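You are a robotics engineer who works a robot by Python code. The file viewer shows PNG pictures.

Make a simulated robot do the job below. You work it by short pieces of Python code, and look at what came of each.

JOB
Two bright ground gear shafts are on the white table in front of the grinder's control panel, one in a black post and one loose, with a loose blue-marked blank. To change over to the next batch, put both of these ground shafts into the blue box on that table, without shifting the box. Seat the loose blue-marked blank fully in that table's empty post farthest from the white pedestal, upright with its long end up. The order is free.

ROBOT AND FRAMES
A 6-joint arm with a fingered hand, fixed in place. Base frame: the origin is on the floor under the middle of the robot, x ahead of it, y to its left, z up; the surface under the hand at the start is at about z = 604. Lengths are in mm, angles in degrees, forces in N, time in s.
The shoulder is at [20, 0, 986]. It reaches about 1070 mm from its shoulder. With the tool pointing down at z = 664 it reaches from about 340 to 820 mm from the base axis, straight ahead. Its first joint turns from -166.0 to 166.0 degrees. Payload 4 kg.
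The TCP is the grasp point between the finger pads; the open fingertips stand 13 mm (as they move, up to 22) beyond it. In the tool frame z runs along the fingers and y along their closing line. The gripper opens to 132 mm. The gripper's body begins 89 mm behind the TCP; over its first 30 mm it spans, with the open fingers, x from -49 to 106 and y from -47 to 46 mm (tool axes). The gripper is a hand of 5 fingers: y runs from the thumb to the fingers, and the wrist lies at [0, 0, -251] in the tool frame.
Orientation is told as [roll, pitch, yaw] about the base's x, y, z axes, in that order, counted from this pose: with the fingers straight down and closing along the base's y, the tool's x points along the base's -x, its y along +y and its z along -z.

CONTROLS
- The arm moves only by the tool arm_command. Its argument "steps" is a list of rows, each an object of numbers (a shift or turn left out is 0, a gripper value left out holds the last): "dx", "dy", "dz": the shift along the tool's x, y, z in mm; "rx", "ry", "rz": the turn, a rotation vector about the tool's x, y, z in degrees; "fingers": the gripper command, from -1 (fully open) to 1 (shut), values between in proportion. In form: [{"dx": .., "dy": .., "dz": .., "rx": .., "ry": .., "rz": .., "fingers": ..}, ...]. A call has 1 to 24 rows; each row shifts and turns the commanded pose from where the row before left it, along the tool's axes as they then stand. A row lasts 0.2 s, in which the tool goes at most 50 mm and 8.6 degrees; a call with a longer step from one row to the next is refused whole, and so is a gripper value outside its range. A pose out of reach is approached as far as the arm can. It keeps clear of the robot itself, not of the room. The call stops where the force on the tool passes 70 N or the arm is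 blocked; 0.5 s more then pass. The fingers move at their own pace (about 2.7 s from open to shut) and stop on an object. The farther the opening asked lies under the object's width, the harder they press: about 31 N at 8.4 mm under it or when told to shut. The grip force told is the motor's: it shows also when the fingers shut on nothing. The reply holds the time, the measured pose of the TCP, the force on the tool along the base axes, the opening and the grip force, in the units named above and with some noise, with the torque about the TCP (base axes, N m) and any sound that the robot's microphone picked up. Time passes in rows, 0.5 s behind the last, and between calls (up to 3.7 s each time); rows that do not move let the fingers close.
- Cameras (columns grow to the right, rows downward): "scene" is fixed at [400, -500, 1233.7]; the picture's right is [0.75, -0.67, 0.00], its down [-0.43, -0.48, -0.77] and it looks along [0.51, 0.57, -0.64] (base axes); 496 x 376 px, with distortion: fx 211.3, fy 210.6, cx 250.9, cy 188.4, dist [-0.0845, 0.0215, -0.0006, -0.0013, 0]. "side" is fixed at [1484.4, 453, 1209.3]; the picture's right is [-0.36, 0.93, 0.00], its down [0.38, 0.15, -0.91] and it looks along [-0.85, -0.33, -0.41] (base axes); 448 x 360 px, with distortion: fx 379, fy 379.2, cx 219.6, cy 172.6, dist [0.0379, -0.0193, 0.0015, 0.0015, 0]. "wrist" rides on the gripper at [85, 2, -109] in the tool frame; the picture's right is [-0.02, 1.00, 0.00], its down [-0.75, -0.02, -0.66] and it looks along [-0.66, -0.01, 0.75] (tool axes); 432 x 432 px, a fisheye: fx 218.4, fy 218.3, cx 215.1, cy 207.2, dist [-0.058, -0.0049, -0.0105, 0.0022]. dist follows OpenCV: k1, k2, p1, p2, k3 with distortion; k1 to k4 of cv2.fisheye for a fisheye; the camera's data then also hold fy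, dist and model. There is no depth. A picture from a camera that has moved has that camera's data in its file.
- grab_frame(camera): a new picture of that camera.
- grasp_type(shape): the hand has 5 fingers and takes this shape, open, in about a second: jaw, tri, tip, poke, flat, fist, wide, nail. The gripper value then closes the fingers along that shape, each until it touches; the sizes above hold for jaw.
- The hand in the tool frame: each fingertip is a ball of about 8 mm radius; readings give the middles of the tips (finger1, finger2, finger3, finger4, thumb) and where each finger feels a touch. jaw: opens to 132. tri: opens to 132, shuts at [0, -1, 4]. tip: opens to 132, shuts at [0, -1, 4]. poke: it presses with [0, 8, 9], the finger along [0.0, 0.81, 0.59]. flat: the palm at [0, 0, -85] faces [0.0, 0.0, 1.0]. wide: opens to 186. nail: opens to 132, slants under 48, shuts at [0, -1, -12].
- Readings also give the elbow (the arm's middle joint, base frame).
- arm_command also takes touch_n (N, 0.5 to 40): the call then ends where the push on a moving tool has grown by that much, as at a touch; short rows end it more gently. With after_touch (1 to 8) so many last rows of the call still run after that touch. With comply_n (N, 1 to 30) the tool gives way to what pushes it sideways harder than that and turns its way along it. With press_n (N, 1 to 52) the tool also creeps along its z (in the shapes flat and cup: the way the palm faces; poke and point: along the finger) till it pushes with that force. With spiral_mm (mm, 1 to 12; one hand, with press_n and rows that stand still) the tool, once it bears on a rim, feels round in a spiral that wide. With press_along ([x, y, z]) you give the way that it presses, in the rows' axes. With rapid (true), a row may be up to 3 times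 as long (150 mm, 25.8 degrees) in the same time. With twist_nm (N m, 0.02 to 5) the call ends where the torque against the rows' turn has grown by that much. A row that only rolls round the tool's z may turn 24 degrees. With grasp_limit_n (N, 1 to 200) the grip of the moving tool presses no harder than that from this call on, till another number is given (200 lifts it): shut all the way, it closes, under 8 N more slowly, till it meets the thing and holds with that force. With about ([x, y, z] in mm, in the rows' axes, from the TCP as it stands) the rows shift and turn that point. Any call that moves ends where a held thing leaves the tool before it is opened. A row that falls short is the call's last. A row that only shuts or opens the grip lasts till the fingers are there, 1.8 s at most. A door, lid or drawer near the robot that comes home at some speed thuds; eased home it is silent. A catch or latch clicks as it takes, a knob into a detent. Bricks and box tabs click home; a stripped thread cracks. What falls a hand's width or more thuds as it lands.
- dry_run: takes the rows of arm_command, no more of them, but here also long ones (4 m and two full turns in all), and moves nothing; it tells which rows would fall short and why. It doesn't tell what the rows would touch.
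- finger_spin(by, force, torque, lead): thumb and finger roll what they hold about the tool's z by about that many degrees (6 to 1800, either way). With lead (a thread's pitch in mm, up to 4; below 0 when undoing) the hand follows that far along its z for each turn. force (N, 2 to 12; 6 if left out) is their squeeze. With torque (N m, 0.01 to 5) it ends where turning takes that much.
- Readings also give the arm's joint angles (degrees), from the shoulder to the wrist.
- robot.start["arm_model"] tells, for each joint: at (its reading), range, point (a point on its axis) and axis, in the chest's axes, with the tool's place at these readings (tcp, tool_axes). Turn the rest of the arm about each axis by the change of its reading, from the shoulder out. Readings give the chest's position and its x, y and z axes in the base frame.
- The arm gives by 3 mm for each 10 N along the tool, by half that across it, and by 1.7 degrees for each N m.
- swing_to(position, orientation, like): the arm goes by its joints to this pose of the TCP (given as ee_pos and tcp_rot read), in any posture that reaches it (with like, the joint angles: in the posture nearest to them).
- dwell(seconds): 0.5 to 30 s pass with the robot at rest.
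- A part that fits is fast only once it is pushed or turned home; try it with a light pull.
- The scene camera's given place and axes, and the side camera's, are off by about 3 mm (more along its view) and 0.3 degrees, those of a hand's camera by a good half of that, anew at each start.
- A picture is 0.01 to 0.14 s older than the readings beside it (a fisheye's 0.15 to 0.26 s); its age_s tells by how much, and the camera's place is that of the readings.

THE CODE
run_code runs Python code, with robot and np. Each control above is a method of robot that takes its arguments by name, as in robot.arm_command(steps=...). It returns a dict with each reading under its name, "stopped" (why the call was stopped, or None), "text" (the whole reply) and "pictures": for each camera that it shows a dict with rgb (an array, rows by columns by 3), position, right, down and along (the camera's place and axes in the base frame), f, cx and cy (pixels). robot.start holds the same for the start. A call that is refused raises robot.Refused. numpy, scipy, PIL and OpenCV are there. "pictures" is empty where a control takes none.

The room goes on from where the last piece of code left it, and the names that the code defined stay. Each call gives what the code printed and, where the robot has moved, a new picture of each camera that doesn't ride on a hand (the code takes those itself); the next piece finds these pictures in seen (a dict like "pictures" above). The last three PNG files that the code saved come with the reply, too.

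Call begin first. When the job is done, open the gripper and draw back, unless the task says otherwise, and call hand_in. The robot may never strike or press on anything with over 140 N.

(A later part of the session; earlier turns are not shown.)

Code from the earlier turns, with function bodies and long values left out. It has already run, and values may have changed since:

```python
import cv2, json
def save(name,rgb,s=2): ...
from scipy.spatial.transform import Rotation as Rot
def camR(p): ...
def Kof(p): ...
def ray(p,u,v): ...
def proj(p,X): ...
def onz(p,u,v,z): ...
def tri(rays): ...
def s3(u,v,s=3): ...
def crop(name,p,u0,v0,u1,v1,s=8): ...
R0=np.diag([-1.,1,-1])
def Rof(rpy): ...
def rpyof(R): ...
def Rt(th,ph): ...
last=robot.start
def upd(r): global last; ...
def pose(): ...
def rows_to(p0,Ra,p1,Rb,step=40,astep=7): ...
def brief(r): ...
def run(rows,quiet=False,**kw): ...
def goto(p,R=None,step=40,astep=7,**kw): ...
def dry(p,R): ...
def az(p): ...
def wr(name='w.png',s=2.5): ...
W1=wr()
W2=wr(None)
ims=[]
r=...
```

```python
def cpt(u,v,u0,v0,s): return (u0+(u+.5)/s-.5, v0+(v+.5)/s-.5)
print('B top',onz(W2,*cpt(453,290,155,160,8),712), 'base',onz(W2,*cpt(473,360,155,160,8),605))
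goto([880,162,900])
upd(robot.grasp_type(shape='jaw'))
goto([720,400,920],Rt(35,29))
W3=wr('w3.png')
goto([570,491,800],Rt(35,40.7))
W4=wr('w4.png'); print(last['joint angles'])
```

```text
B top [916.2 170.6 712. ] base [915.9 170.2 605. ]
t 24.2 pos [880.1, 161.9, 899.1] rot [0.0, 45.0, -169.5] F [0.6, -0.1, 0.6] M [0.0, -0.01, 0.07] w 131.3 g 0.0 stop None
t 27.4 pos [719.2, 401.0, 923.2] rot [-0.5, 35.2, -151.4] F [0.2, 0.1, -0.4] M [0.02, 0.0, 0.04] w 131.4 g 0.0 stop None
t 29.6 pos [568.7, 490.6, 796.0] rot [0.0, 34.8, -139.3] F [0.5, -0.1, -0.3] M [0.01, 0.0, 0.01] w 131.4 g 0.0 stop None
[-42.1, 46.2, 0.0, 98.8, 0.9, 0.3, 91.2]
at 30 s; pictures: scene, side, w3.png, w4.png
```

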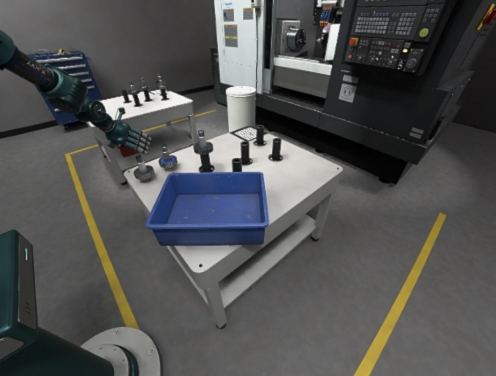

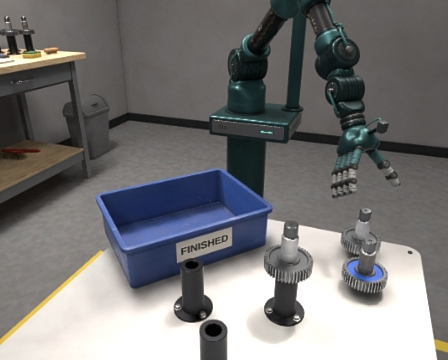

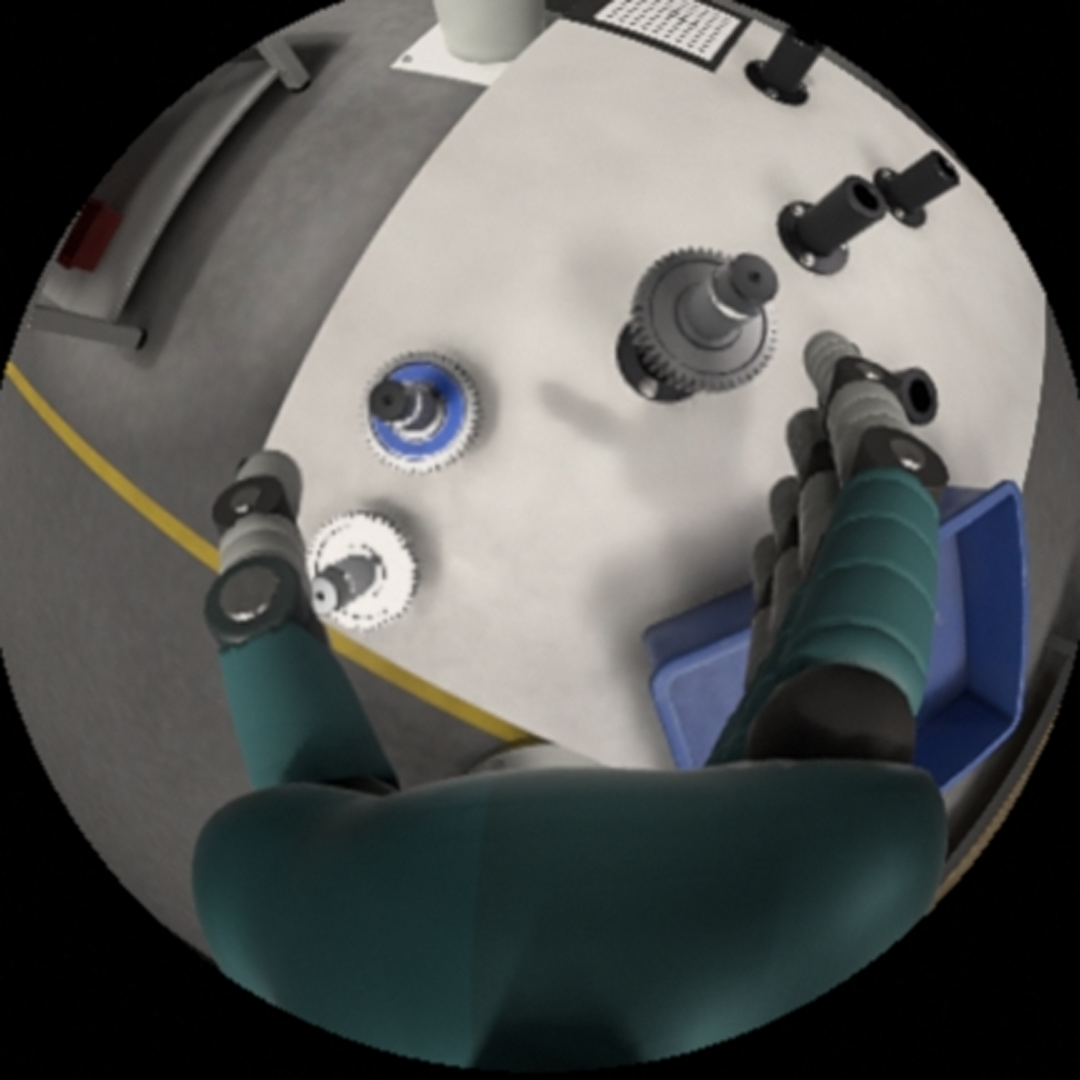

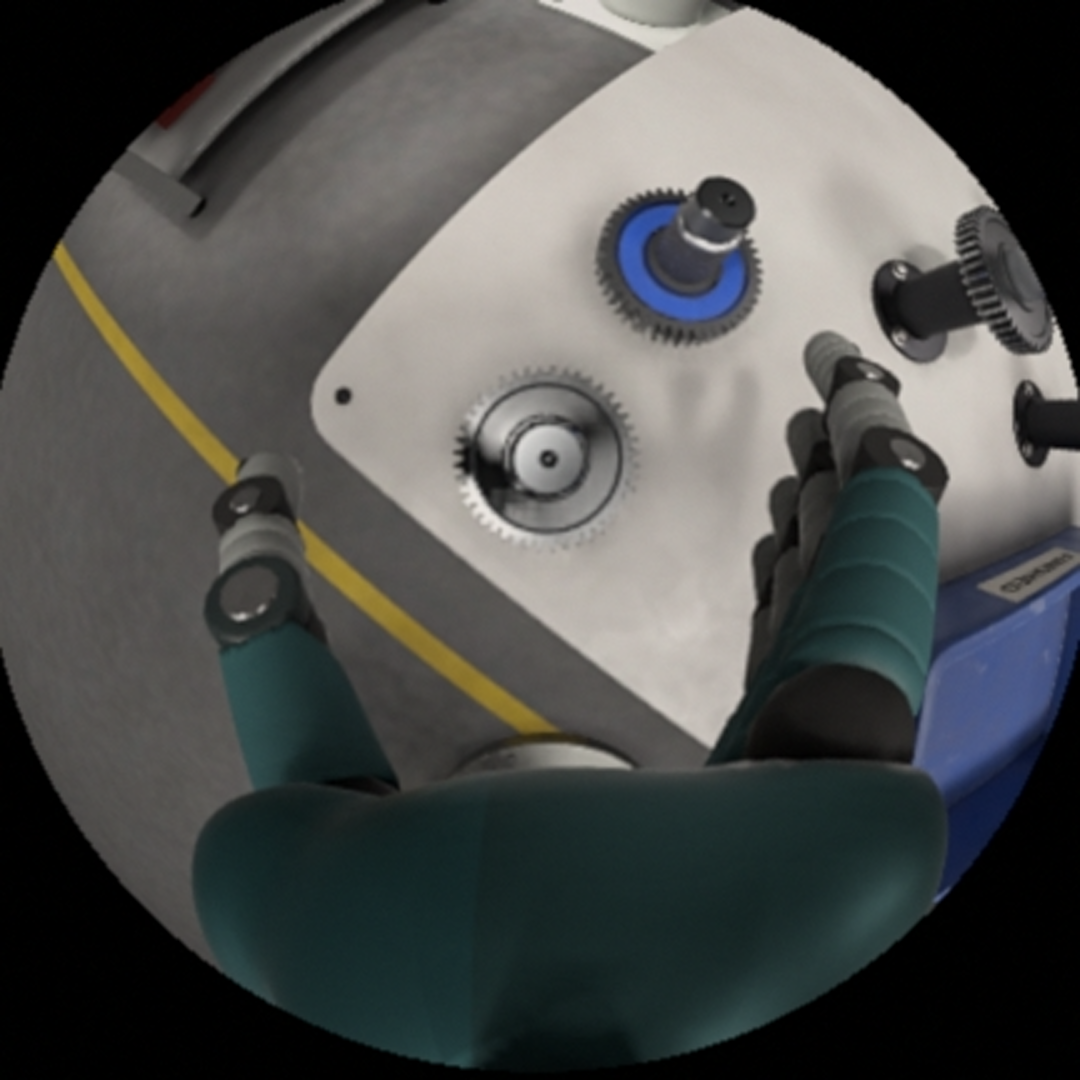

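```python
def wr(name='w.png',s=2.5):
    upd(robot.dwell(seconds=0.6))
    p=robot.grab_frame(camera='wrist')['pictures']['wrist']
    p=dict(p); p['ee']=pose()
    if name: save(name,p['rgb'],s)
    return p
q=lambda u,v:s3(u,v,2.5)
print('loose',tri([ray(W3,*q(321,597)),ray(W4,*q(549,459))]))
print('blank',tri([ray(W3,*q(386,400)),ray(W4,*q(728,199))]))
print('A',tri([ray(W3,*q(755,276)),ray(W1,*q(205,476))]))
ped=onz(W3,*q(492,25),10);print('pedestal foot',ped)
for n,p in dict(A=(848,357),B=(916,171),C=(1050,272),D=(1259,375),E=(1201,185)).items(): print(n,np.hypot(*(ped[:2]-p)))
print(onz(W4,*q(549,459),725),onz(W4,*q(728,199),725))
def circ(c,r,ax=(0,0,1),n=90):
    ax=np.array(ax,float);ax/=np.linalg.norm(ax);a=np.cross(ax,[0,1,0.]);a/=np.linalg.norm(a);b=np.cross(ax,a)
    t=np.linspace(0,2*np.pi,n)[:,None]
    return np.array(c,float)+r*(np.cos(t)*a+np.sin(t)*b)
def over(p,curves,center,half=50,s=8,gain=1.0):
    c=proj(p,center)[0]; u0,v0=int(c[0]-half),int(c[1]-half)
    M=np.array([[s,0,-u0*s+(s-1)/2],[0,s,-v0*s+(s-1)/2]],float)
    im=cv2.warpAffine(np.ascontiguousarray(p['rgb']),M,(2*half*s,2*half*s),flags=cv2.INTER_CUBIC)
    if gain!=1: im=(255*(im/255.)**(1/gain)).astype(np.uint8)
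    for cu in curves:
        uv=proj(p,cu)@M[:,:2].T+M[:,2]
        for x,y in uv: cv2.circle(im,(int(round(x)),int(round(y))),1,(255,0,0),-1)
    return im
MOD=[(0,14),(22,16),(76,49),(100,49),(125,13)]
def shaft(top,ax=(0,0,1),mod=None):
    ax=np.array(ax,float);ax/=np.linalg.norm(ax)
    return [circ(np.array(top)-ax*h,r,ax,60) for h,r in (mod or MOD)]
bt=tri([ray(W3,*q(386,400)),ray(W4,*q(728,199))])[0]
at=tri([ray(W3,*q(755,276)),ray(W1,*q(205,476))])[0]
save('a.png',np.hstack([over(W4,shaft(bt),bt-[0,0,60],50,7),over(W2,shaft(at),at-[0,0,60],70,5)]),1)
```

```text
loose (array([578.4, 492.2, 736.8]), [0.8, 0.8])
blank (array([713. , 507. , 736.6]), [1.3, 1.3])
A (array([853. , 356.1, 825.1]), [1.1, 1.1])
pedestal foot [1751.7 1111.7   10. ]
A 1177.412459125474
B 1258.314535225146
C 1094.310357028743
D 886.2855654276474
E 1077.9913921226926
[578.  491.4 725. ] [720.2 506.5 725. ]
at 30 s; pictures: a.png
```

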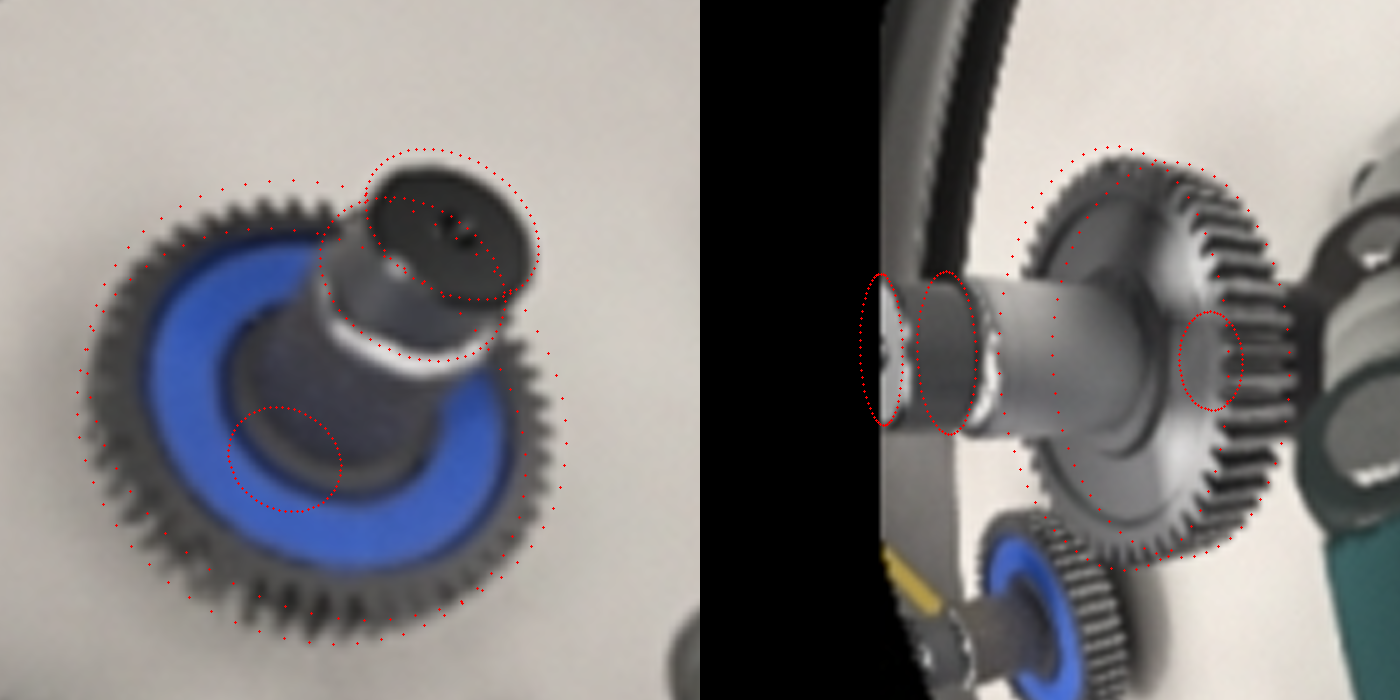

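```python
def settle(): return upd(robot.dwell(seconds=0.6))
V=[]
Rl=Rt(28,40.4)
for p in [(578,492,790),(620,440,790),(535,545,790),(640,545,800),(578,492,790)]:
    settle(); goto(p,Rl,quiet=True); settle(); w=wr(None); V.append(w); print(w['ee'][0],last['tcp_rot'],last['joint angles'])
lt=np.array([578,492,732.]); bt=np.array([713,507,732.]); hole=np.array([522,618,600.])
def tile(ims,n): 
    while len(ims)%n: ims.append(np.zeros_like(ims[0]))
    return np.vstack([np.hstack(ims[i:i+n]) for i in range(0,len(ims),n)])
ims=[]
for X in [lt,bt,hole]:
    for w in V: ims.append(over(w,[[X]],X,15,10))
save('a.png',tile(ims,5),1)
```

```text
[580.  492.3 790.8] [0.4, 28.1, -139.1] [-41.6, 48.1, 0.0, 91.7, 0.7, 12.1, 90.5]
[620.2 440.5 789.5] [-0.1, 27.9, -139.9] [-35.0, 48.1, 0.0, 91.8, -2.6, 12.2, 85.9]
[533.9 543.1 791.6] [-0.1, 27.9, -139.9] [-48.2, 48.4, 0.0, 90.7, 3.7, 13.1, 96.2]
[640.8 544.6 800.9] [-0.1, 28.2, -139.1] [-41.4, 55.8, 0.0, 71.5, 0.2, 24.6, 90.4]
[577.2 494.3 790.2] [-0.1, 27.7, -139.7] [-41.9, 48.2, 0.0, 91.3, 0.7, 12.8, 91.2]
at 44 s; pictures: scene, side, a.png
```

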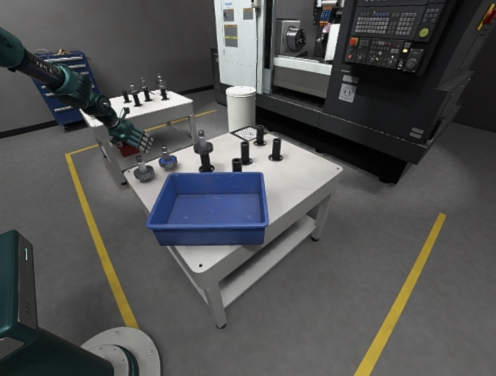

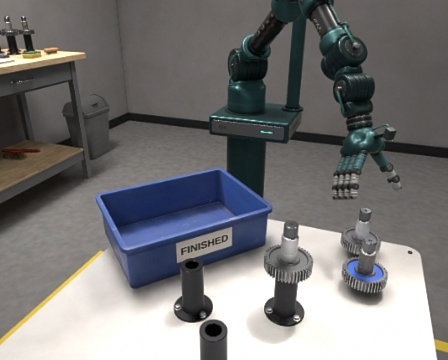

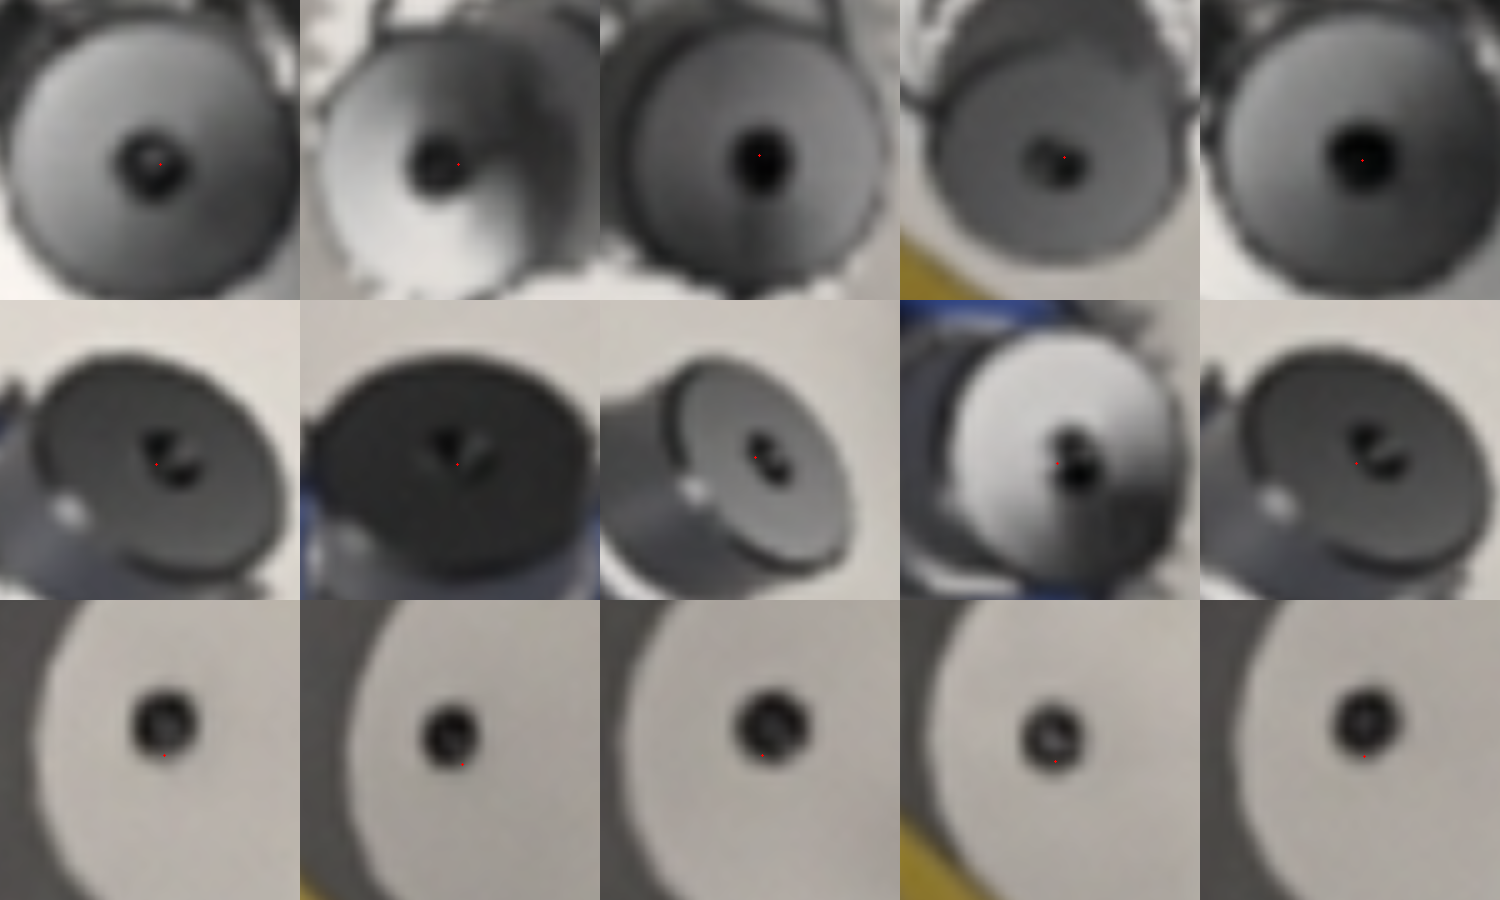

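```python
def pick(p,center,half,s,x,y):
    c=proj(p,center)[0]; u0,v0=int(c[0]-half),int(c[1]-half)
    return cpt(x%(2*half*s),y%(2*half*s),u0,v0,s)
obs=[[(153,165),(438,165),(761,161),(1057,163),(1362,157)],[(171,459),(460,453),(770,458),(1075,460),(1378,452)],[(165,724),(450,737),(772,727),(1053,738),(1367,722)]]
res=[]
for X,o in zip([lt,bt,hole],obs):
    t=tri([ray(w,*pick(w,X,15,10,*xy)) for w,xy in zip(V,o)]);print(t);res.append(t[0])
lt2,bt2,hole2=res
MOD=[(0,13),(24,13),(26,15.5),(80,15.5),(80,47),(104,47)]
save('a.png',tile([over(w,shaft(bt2),bt2-[0,0,60],55,6) for w in V[1:3]]+[over(w,shaft(lt2),lt2-[0,0,60],55,6) for w in V[1:4:2]],2),1)
# fingertips on wrist picture
p,R=V[-1]['ee']
tips=np.array(last['fingertips'])@R.T+p
print(proj(V[-1],tips)*2.5)
dd=robot.grab_frame(camera='side')['pictures']['side']
save('b.png',over(dd,[tips]+shaft(lt2)+shaft(bt2),lt2,80,7),1)
```

```text
(array([577.9, 492.7, 734.8]), [0.1, 0.4, 0.6, 0.3, 0.6])
(array([713.5, 506.4, 734.7]), [0.3, 0.5, 0.7, 0.4, 0.8])
(array([527.5, 618.7, 607.4]), [0.3, 0.7, 0.8, 0.7, 0.6])
[[820.3 367.6]
 [803.2 441.5]
 [782.3 508.1]
 [764.9 563.5]
 [269.3 488.3]]
at 44 s; pictures: a.png, b.png
```

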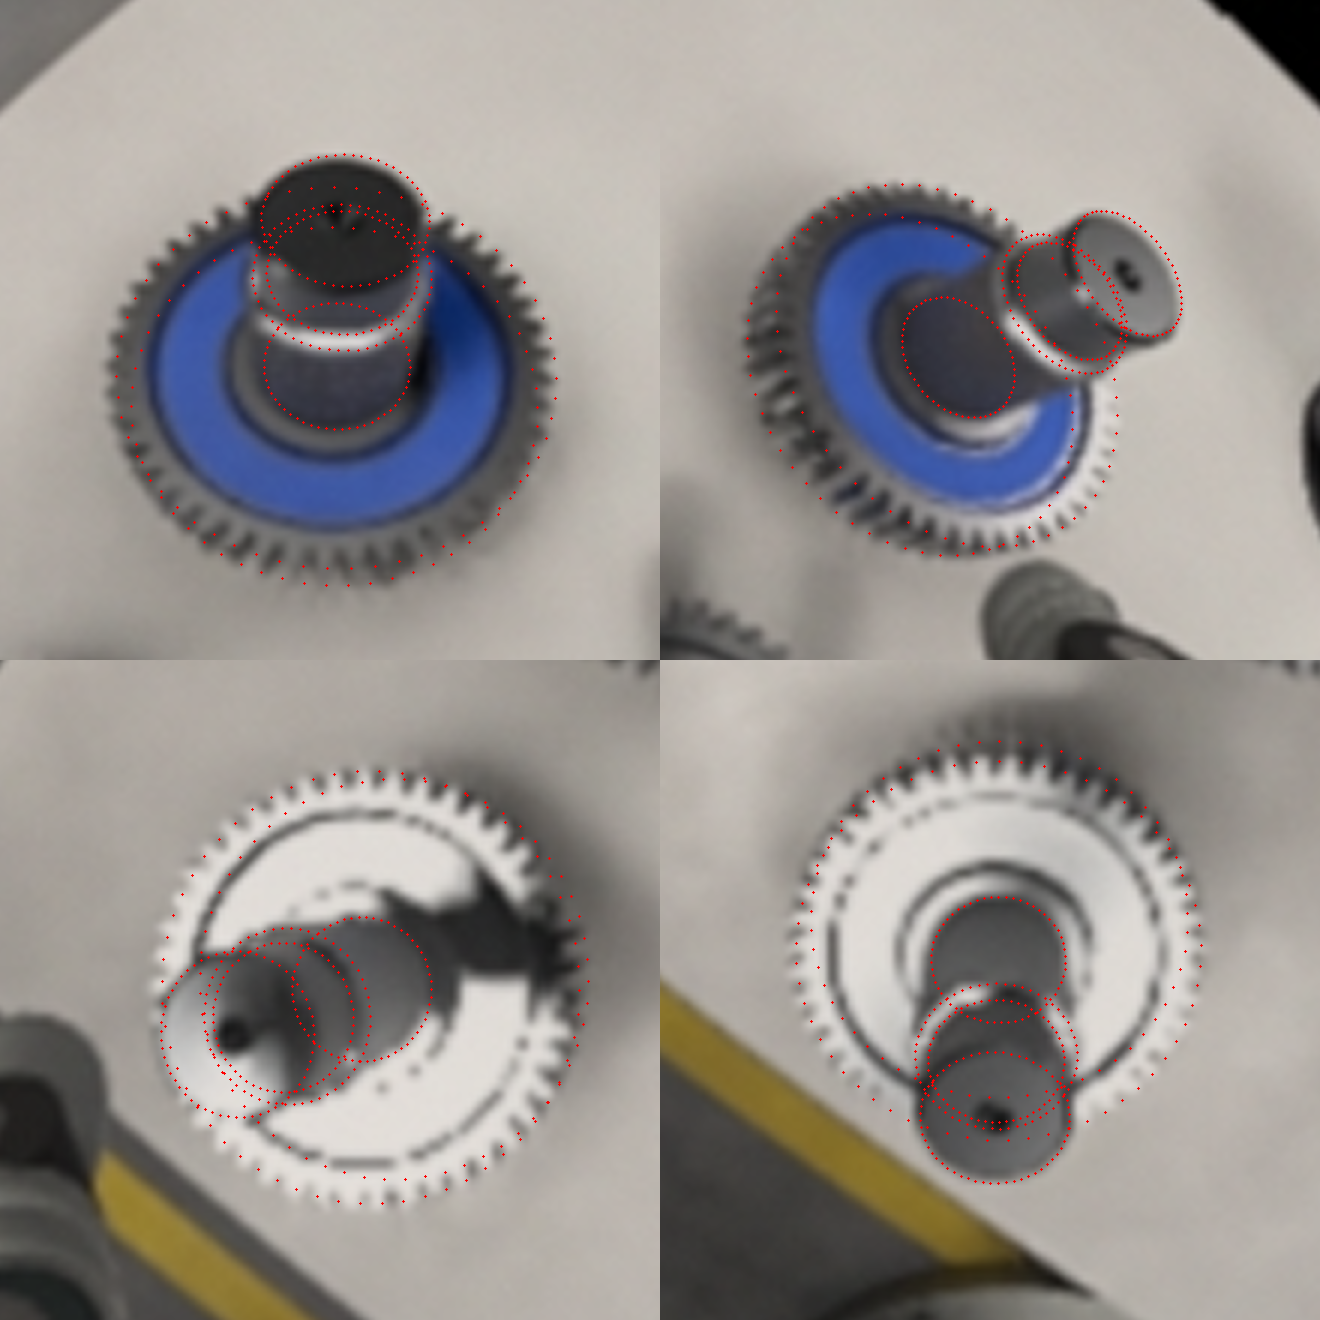

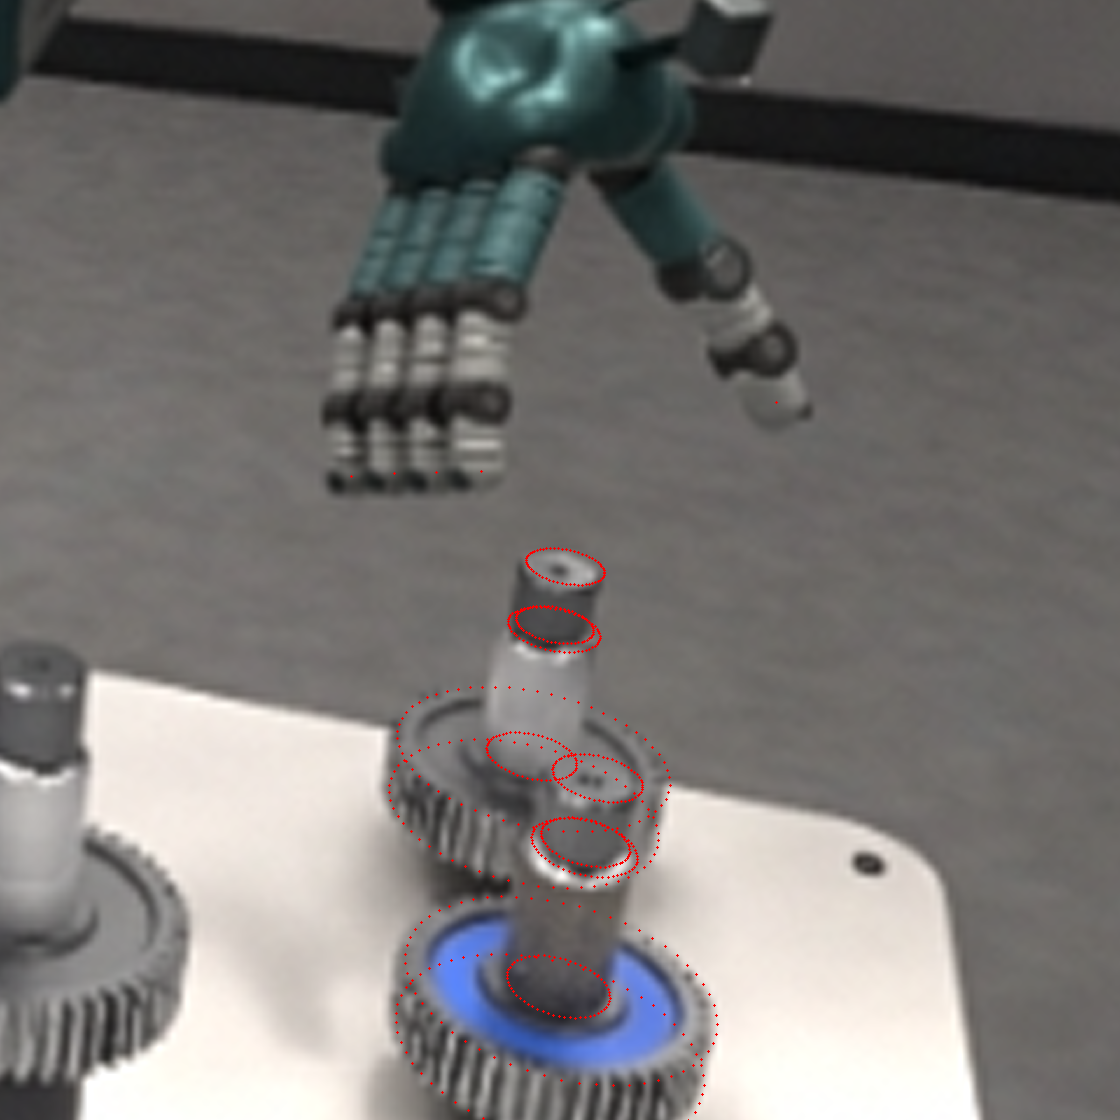

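```python
G=np.array([0,-1,4.5])
def er(ph): return np.array([np.cos(np.radians(ph)),np.sin(np.radians(ph)),0])
def el(ph): return np.array([-np.sin(np.radians(ph)),np.cos(np.radians(ph)),0])
def fw(w): return float(np.clip(1-2*w/132,-1,1))
def fine(p,R,n=2,tol=0.8):
    for i in range(n):
        settle(); p0,Ra=pose()
        if np.linalg.norm(p0-p)<tol and np.degrees(Rot.from_matrix(Ra.T@R).magnitude())<0.4: break
        goto(p,R,quiet=True)
    settle(); brief(last)
ph=40.4; Rl=Rt(30,ph)
top=lt2-2*er(ph)+1.2*el(ph)-[0,0,2]
pg=top-[0,0,42]-Rl@G
run([dict(fingers=fw(80))],quiet=True)
fine(pg+[0,0,80],Rl)
goto(pg,Rl,step=10,touch_n=5)
fine(pg,Rl)
run([dict(fingers=fw(48))],quiet=True)
w=wr('w.png'); print(last['text'])
def side(center,half=60,s=6,curves=[]):
    dd=robot.grab_frame(camera='side')['pictures']['side']; return over(dd,curves,center,half,s)
def scene(center,half=30,s=12,curves=[]):
    dd=robot.grab_frame(camera='scene')['pictures']['scene']; return over(dd,curves,center,half,s)
save('a.png',np.hstack([side(pg),scene(pg)]),1)
```

```text
t 49.2 pos [574.1, 488.9, 774.2] rot [0.2, 30.2, -139.6] F [-0.5, -0.3, -0.1] M [0.0, -0.01, 0.03] w 78.9 g 0.1 stop None
t 52.8 pos [573.5, 489.8, 693.0] rot [0.2, 30.2, -139.6] F [-0.4, 0.1, 0.4] M [0.01, 0.0, -0.05] w 78.9 g 0.0 stop None
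t 55.7 pos [575.3, 488.9, 693.3] rot [0.2, 30.3, -139.4] F [-0.2, 0.6, -0.2] M [-0.01, -0.01, 0.0] w 78.9 g 0.0 stop None
time: 58.0
ee_pos: [575.3, 488.9, 693.3]
tcp_rot: [0.2, 30.3, -139.4]
wrist_force: [-0.3, -0.4, 0.6]
mean force: [0.16, -0.1, -0.17]
moment: [0.04, 0.0, 0.05]
width: 48.5
grasp_force: 0.0
shape: jaw
fingertips: [[34.2, 32.0, 4.9], [12.3, 32.1, 5.2], [-11.4, 31.4, 4.9], [-34.7, 32.5, 4.5], [-0.6, -34.8, 3.0]]
joint angles: [-41.8, 56.6, 0.0, 93.8, 0.8, -0.6, 91.2]
elbow: [321.0, 270.3, 1202.1]
chest position: [1.0, -0.2, 985.0]
chest axes: [[1.0, 0.0, 0.0], [0.0, 1.0, 0.0], [0.0, 0.0, 1.0]]
at 58 s; pictures: scene, side, w.png, a.png
```

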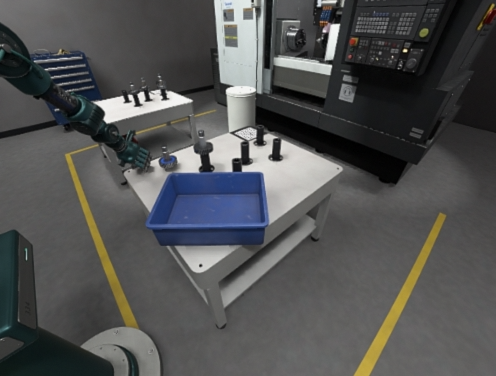

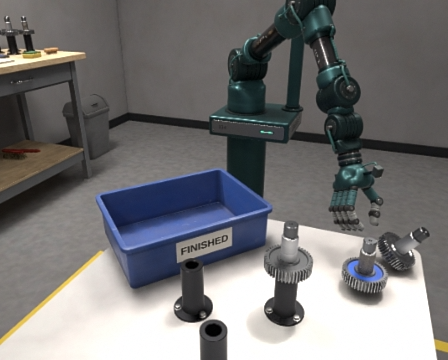

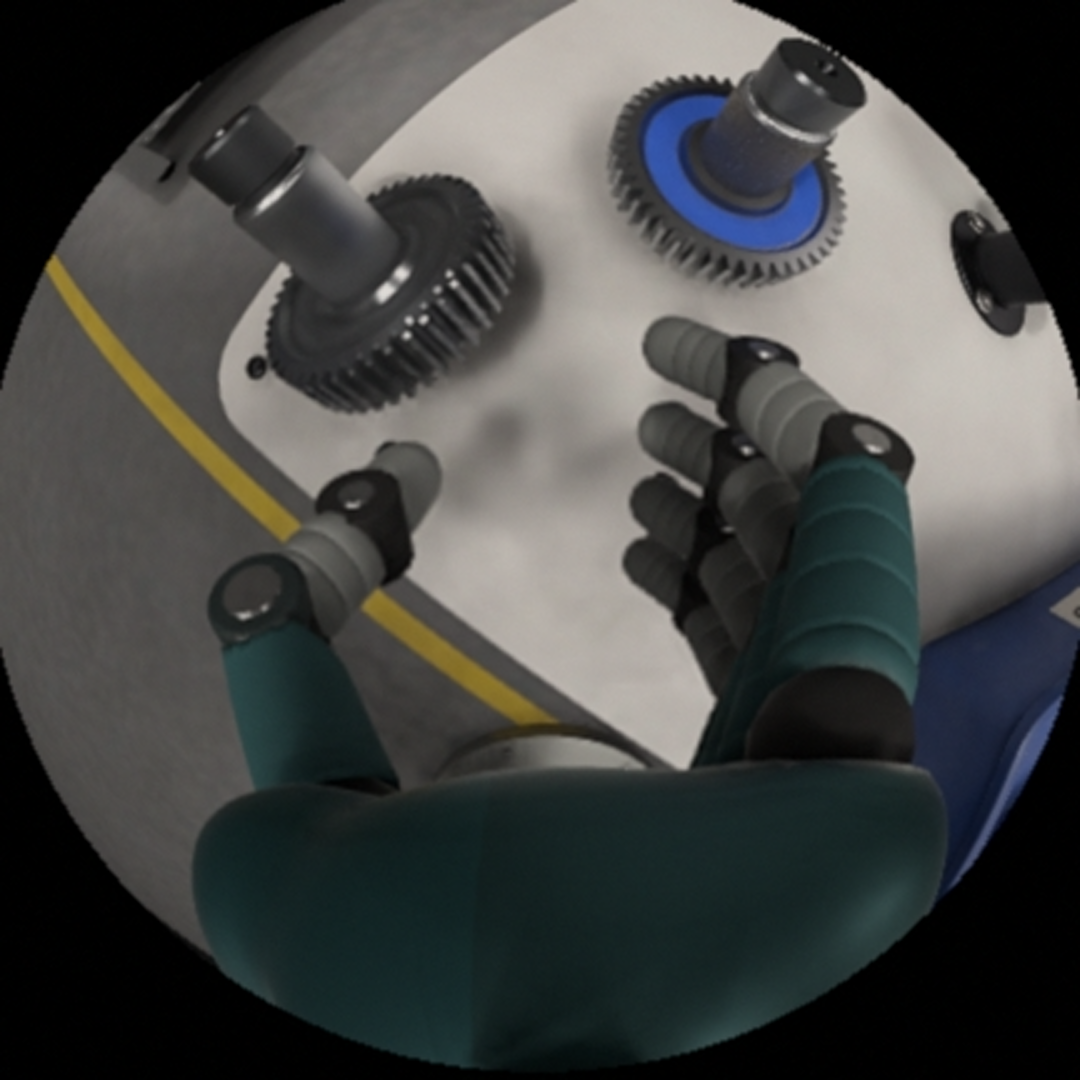

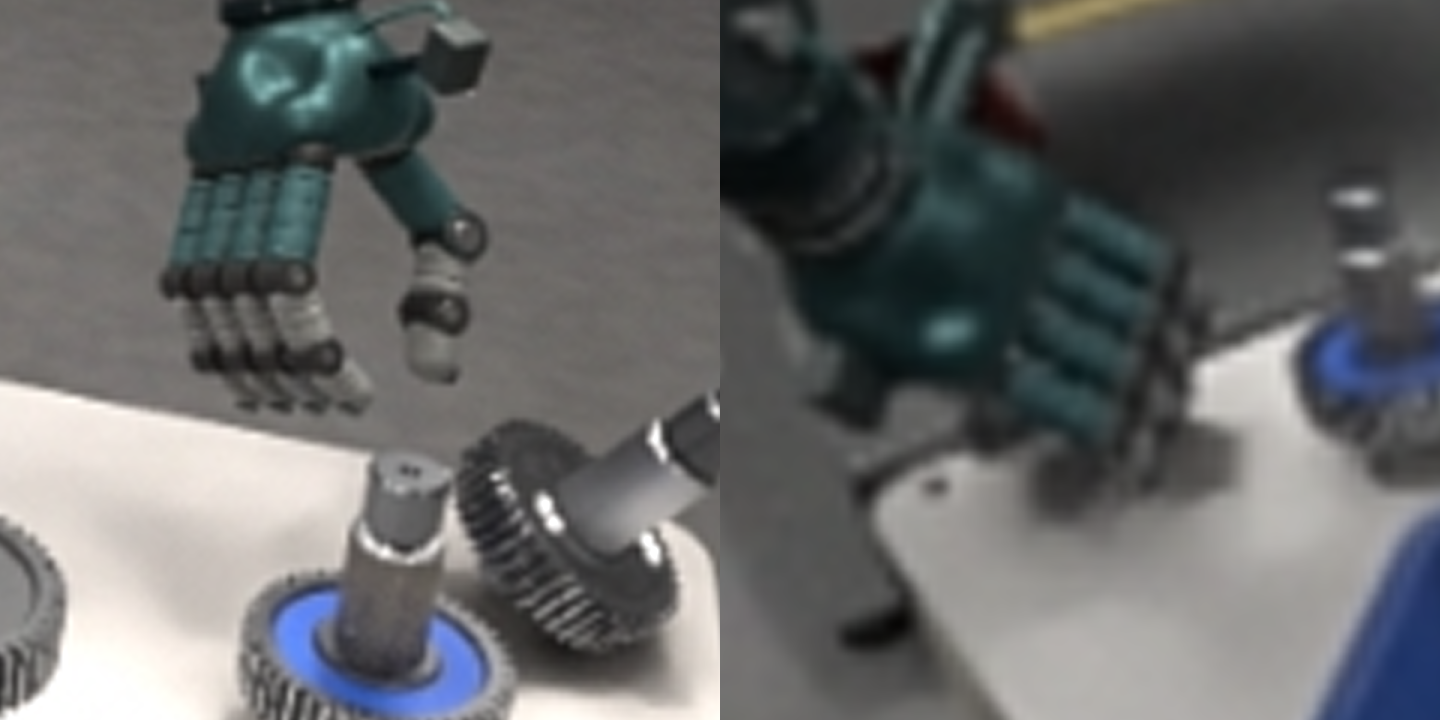

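```python
LOG=[]
def upd(r):
    global last
    if 'ee_pos' in r: last=r; LOG.append({k:v for k,v in r.items() if k!='pictures'})
    ex=[l for l in r.get('text','').split('\n') if l.split(':')[0] not in ('time','ee_pos','tcp_rot','wrist_force','mean force','moment','width','grasp_force','shape','fingertips','joint angles','elbow','chest position','chest axes')]
    if ex: print('  >>',ex)
    return r
w_old=w
w=wr('w.png'); print(last['text'])
save('a.png',np.hstack([side(pg+[30,70,0]),scene(pg)]),1)
```

```text
time: 58.6
ee_pos: [575.3, 488.9, 693.3]
tcp_rot: [0.2, 30.3, -139.4]
wrist_force: [0.7, -0.1, 0.0]
mean force: [0.46, 0.17, 0.1]
moment: [-0.01, 0.01, 0.0]
width: 48.5
grasp_force: 0.1
shape: jaw
fingertips: [[34.2, 32.0, 4.9], [12.3, 32.1, 5.2], [-11.4, 31.4, 4.9], [-34.7, 32.5, 4.5], [-0.6, -34.8, 3.0]]
joint angles: [-41.8, 56.6, 0.0, 93.8, 0.8, -0.6, 91.2]
elbow: [321.0, 270.3, 1202.1]
chest position: [1.0, -0.2, 985.0]
chest axes: [[1.0, 0.0, 0.0], [0.0, 1.0, 0.0], [0.0, 0.0, 1.0]]
at 59 s; pictures: scene, side, w.png, a.png
```

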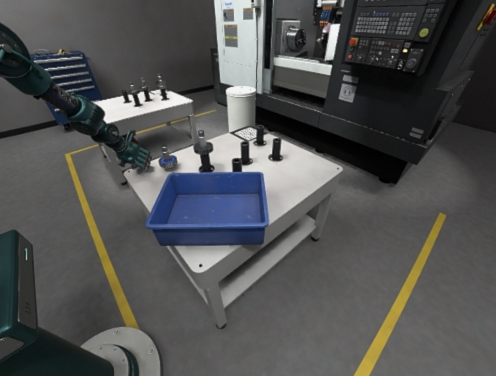

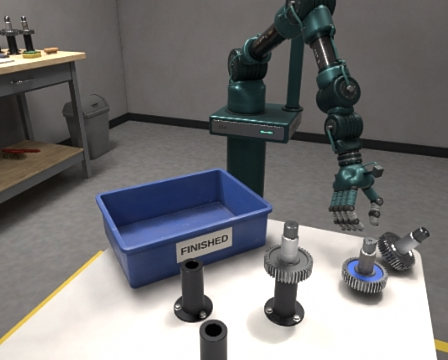

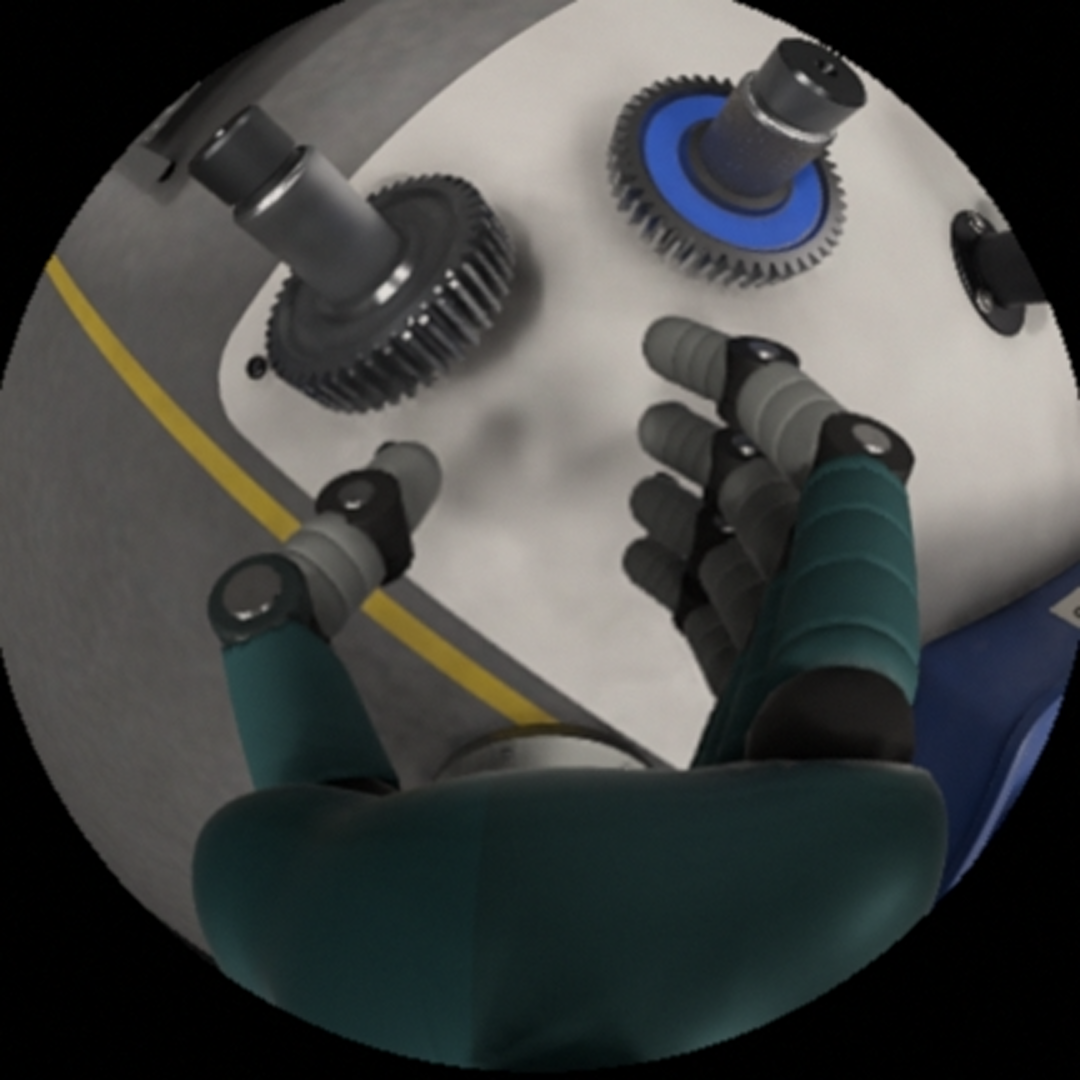

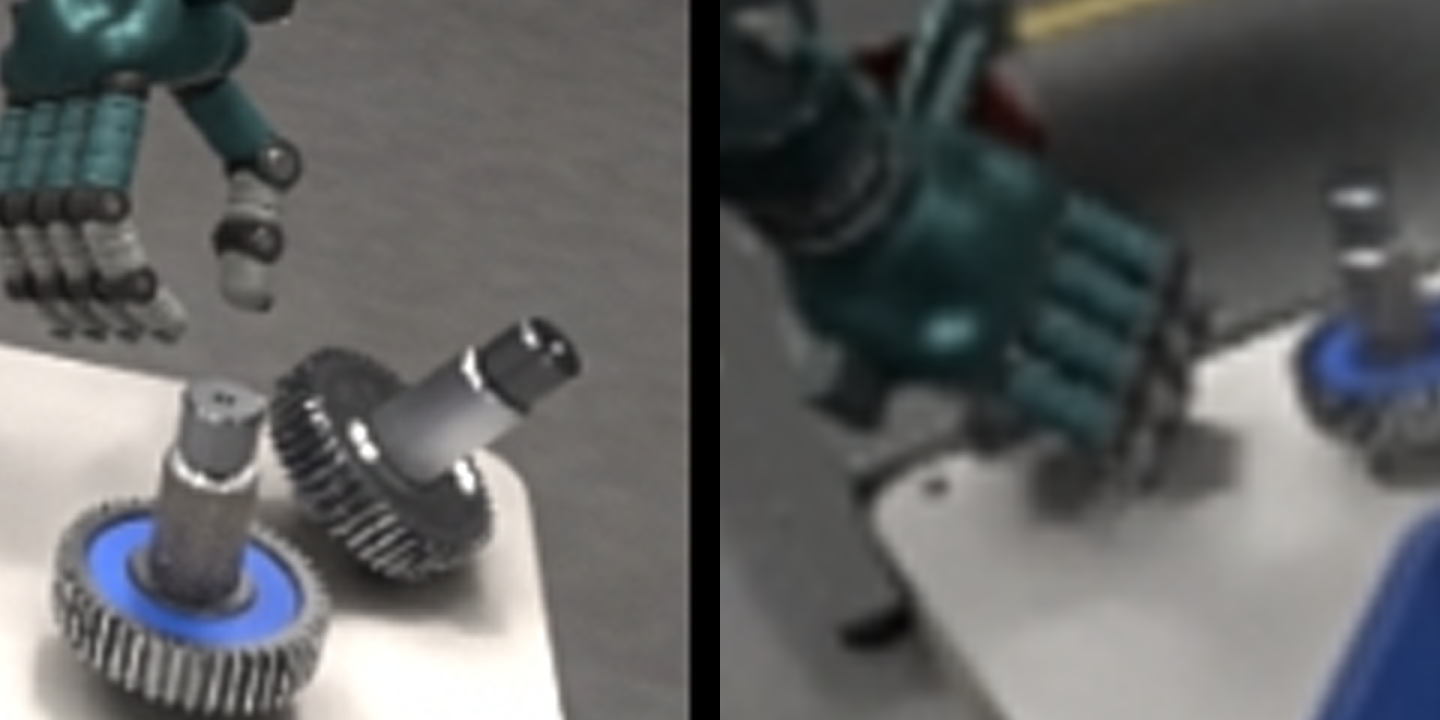

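```python
def J(): return last['joint angles']
def rel(d,**kw):
    p,R=pose(); v=R.T@np.array(d,float); n=int(np.ceil(np.linalg.norm(d)/kw.pop('step',40)))
    return run([dict(dx=float(v[0]/n),dy=float(v[1]/n),dz=float(v[2]/n))]*n,**kw)
for i in range(10):
    rel(np.array([0,0,8 if i>1 else 4.])-(2*er(41) if i<4 else 0),quiet=True); print(last['time'],last['ee_pos'],last['tcp_rot'],J())
w=wr('w.png')
```

```text
>> ["joints allow a turn about the tool's z of: [80.0, -260.0]"]
59.2 [574.3, 487.0, 697.5] [0.2, 30.3, -139.5] [-41.8, 56.1, 0.0, 94.2, 0.8, -0.5, 91.1]
  >> ["joints allow a turn about the tool's z of: [80.0, -260.0]"]
59.9 [570.8, 486.4, 701.1] [0.2, 30.3, -139.5] [-41.7, 55.5, 0.0, 94.9, 0.8, -0.6, 91.1]
  >> ["joints allow a turn about the tool's z of: [80.0, -260.0]"]
60.5 [569.5, 485.8, 711.2] [0.2, 30.3, -139.4] [-41.8, 54.4, 0.0, 95.7, 0.9, -0.3, 91.2]
  >> ["joints allow a turn about the tool's z of: [80.0, -260.0]"]
61.1 [567.2, 483.6, 718.5] [0.2, 30.3, -139.5] [-41.8, 53.4, 0.0, 96.4, 0.9, 0.1, 91.2]
  >> ["joints allow a turn about the tool's z of: [80.0, -260.0]"]
61.8 [568.7, 483.3, 726.6] [0.2, 30.3, -139.4] [-41.8, 52.7, 0.0, 96.3, 0.9, 0.9, 91.2]
  >> ["joints allow a turn about the tool's z of: [80.0, -260.0]"]
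62.5 [567.7, 484.1, 733.5] [0.2, 30.3, -139.5] [-41.8, 51.9, 0.0, 96.4, 0.9, 1.5, 91.2]
  >> ["joints allow a turn about the tool's z of: [80.0, -260.0]"]
63.2 [568.0, 484.5, 742.0] [0.2, 30.3, -139.4] [-41.8, 51.1, 0.0, 96.4, 0.9, 2.4, 91.2]
  >> ["joints allow a turn about the tool's z of: [80.0, -260.0]"]
63.8 [568.4, 484.4, 750.2] [0.2, 30.3, -139.5] [-41.8, 50.4, 0.0, 96.4, 0.9, 3.0, 91.2]
  >> ["joints allow a turn about the tool's z of: [80.0, -260.0]"]
64.3 [567.8, 482.5, 758.6] [0.2, 30.3, -139.5] [-41.8, 49.5, 0.0, 96.5, 0.9, 3.8, 91.1]
  >> ["joints allow a turn about the tool's z of: [80.0, -260.0]"]
64.8 [567.0, 484.3, 766.6] [0.2, 30.2, -139.4] [-42.0, 48.9, 0.0, 96.5, 0.9, 4.5, 91.2]
at 65 s; pictures: scene, side, w.png
```

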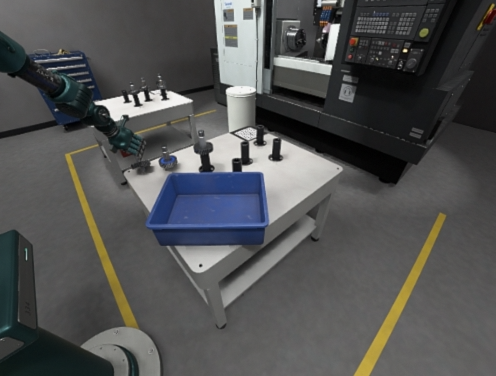

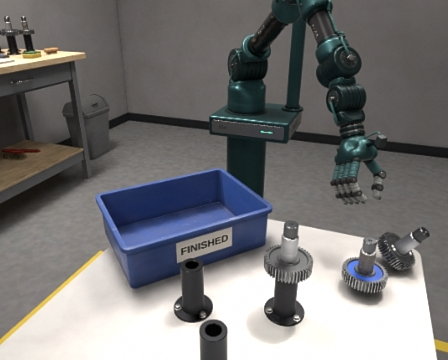

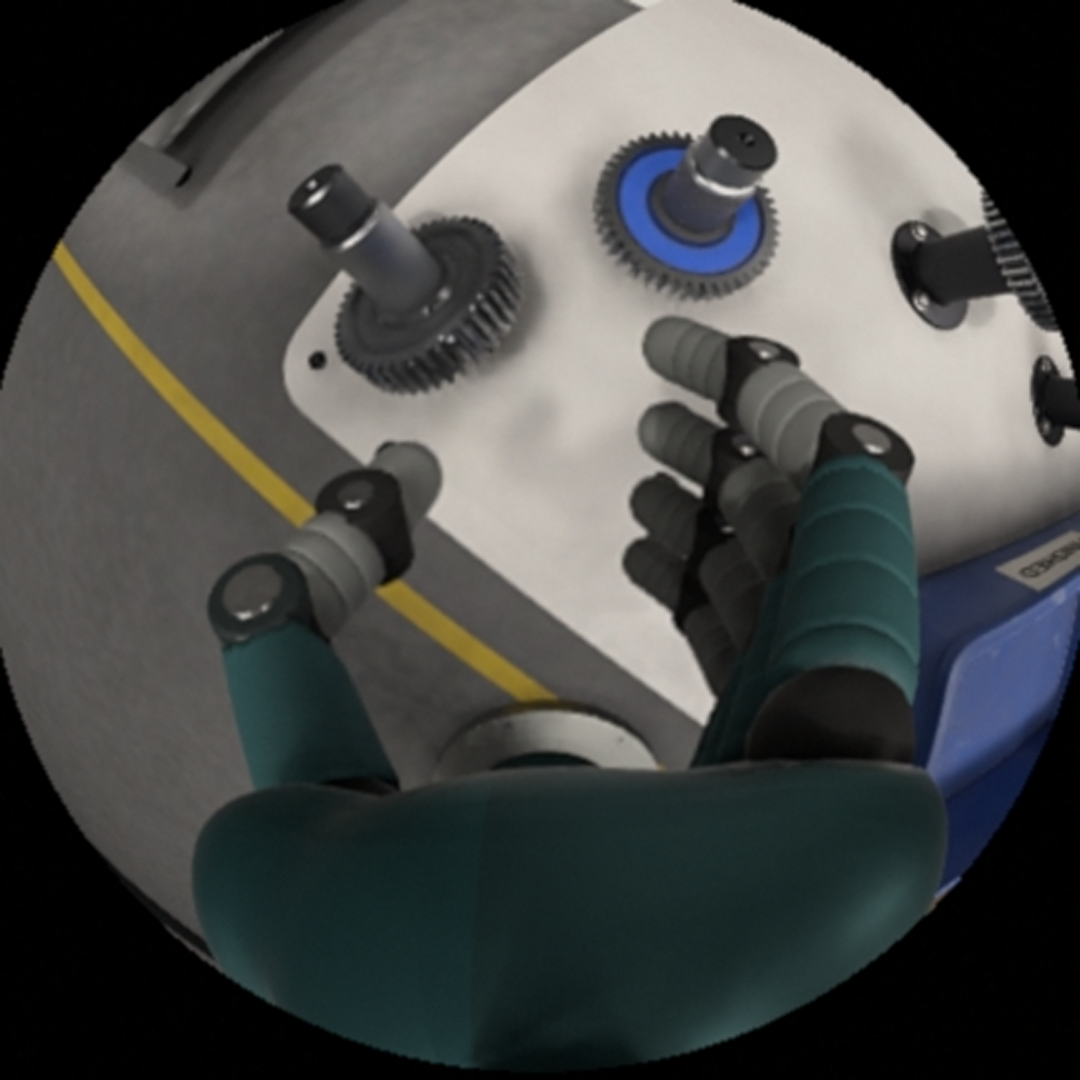

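```python
def upd(r):
    global last
    if 'ee_pos' in r: last=r; LOG.append({k:v for k,v in r.items() if k!='pictures'})
    ex=[l for l in r.get('text','').split('\n') if l.split(':')[0] not in ('time','ee_pos','tcp_rot','wrist_force','mean force','moment','width','grasp_force','shape','fingertips','joint angles','elbow','chest position','chest axes') and not l.startswith('joints allow')]
    if ex: print('  >>',ex)
    return r
rel([0,0,40])
for wv in [80,48,80,132,80,60,48]:
    r=run([dict(dz=-0.3,fingers=fw(wv))],quiet=True); print(wv,r['time'],r['width'],r['fingertips'])
    r=settle(); print('    ',r['time'],r['width'],r['fingertips'])
    r=settle()
```

```text
t 66.1 pos [569.5, 484.6, 805.4] rot [0.2, 30.3, -139.5] F [0.2, -0.1, 0.7] M [0.03, -0.02, 0.0] w 48.5 g 0.0 stop None
80 67.3 78.5 [[34.5, 47.6, 4.8], [12.0, 47.4, 4.7], [-11.5, 47.6, 5.7], [-35.3, 47.4, 4.7], [-0.5, -50.7, 3.1]]
     67.9 79.3 [[34.5, 47.6, 4.8], [12.0, 47.4, 4.7], [-11.5, 47.6, 5.7], [-34.9, 47.9, 5.0], [-0.5, -50.7, 3.1]]
48 70.1 47.3 [[34.6, 31.4, 4.8], [11.5, 31.8, 5.2], [-12.4, 31.1, 4.4], [-35.0, 32.3, 4.9], [0.1, -33.8, 3.3]]
     70.7 47.6 [[34.6, 31.4, 4.8], [11.5, 31.8, 5.2], [-12.4, 31.1, 4.4], [-35.0, 32.3, 4.9], [0.1, -33.8, 3.3]]
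80 72.5 78.0 [[35.6, 48.4, 4.7], [11.3, 47.5, 4.7], [-12.1, 48.7, 5.7], [-34.8, 48.2, 6.7], [0.0, -48.8, 2.8]]
     73.1 78.0 [[35.6, 48.4, 4.7], [11.3, 47.5, 4.7], [-12.1, 48.7, 5.7], [-34.8, 48.2, 6.7], [0.0, -48.8, 2.8]]
132 75.3 131.2 [[35.1, 73.7, 5.0], [11.7, 74.9, 5.1], [-11.9, 73.6, 4.9], [-35.2, 73.5, 5.4], [-0.3, -76.7, 3.1]]
     75.9 131.2 [[35.1, 73.7, 5.0], [11.7, 74.9, 5.1], [-11.9, 73.6, 4.9], [-35.2, 73.5, 5.4], [-0.3, -76.7, 3.1]]
80 78.4 79.3 [[35.1, 47.3, 5.4], [11.5, 47.8, 5.3], [-11.9, 48.4, 3.9], [-35.3, 47.2, 5.0], [-0.7, -50.6, 2.5]]
     79.0 79.4 [[35.1, 47.3, 5.4], [11.5, 47.8, 5.3], [-11.9, 48.4, 3.9], [-34.6, 48.1, 4.9], [0.7, -49.4, 3.1]]
60 81.2 58.0 [[34.9, 36.5, 5.3], [12.1, 36.5, 5.4], [-12.2, 36.4, 4.8], [-35.2, 36.7, 5.8], [0.7, -39.3, 3.4]]
     81.8 59.1 [[34.9, 36.5, 5.3], [12.3, 37.7, 4.8], [-12.2, 36.4, 4.8], [-35.1, 38.4, 4.3], [0.2, -39.2, 2.0]]
48 83.5 47.9 [[35.0, 31.8, 4.5], [11.9, 31.2, 5.1], [-11.5, 31.5, 5.2], [-34.5, 32.4, 4.7], [-0.4, -33.5, 3.0]]
     84.1 48.6 [[35.0, 31.8, 4.5], [11.9, 31.2, 5.1], [-11.5, 31.5, 5.2], [-34.8, 32.6, 5.5], [0.0, -34.4, 3.0]]
at 85 s; pictures: scene, side
```

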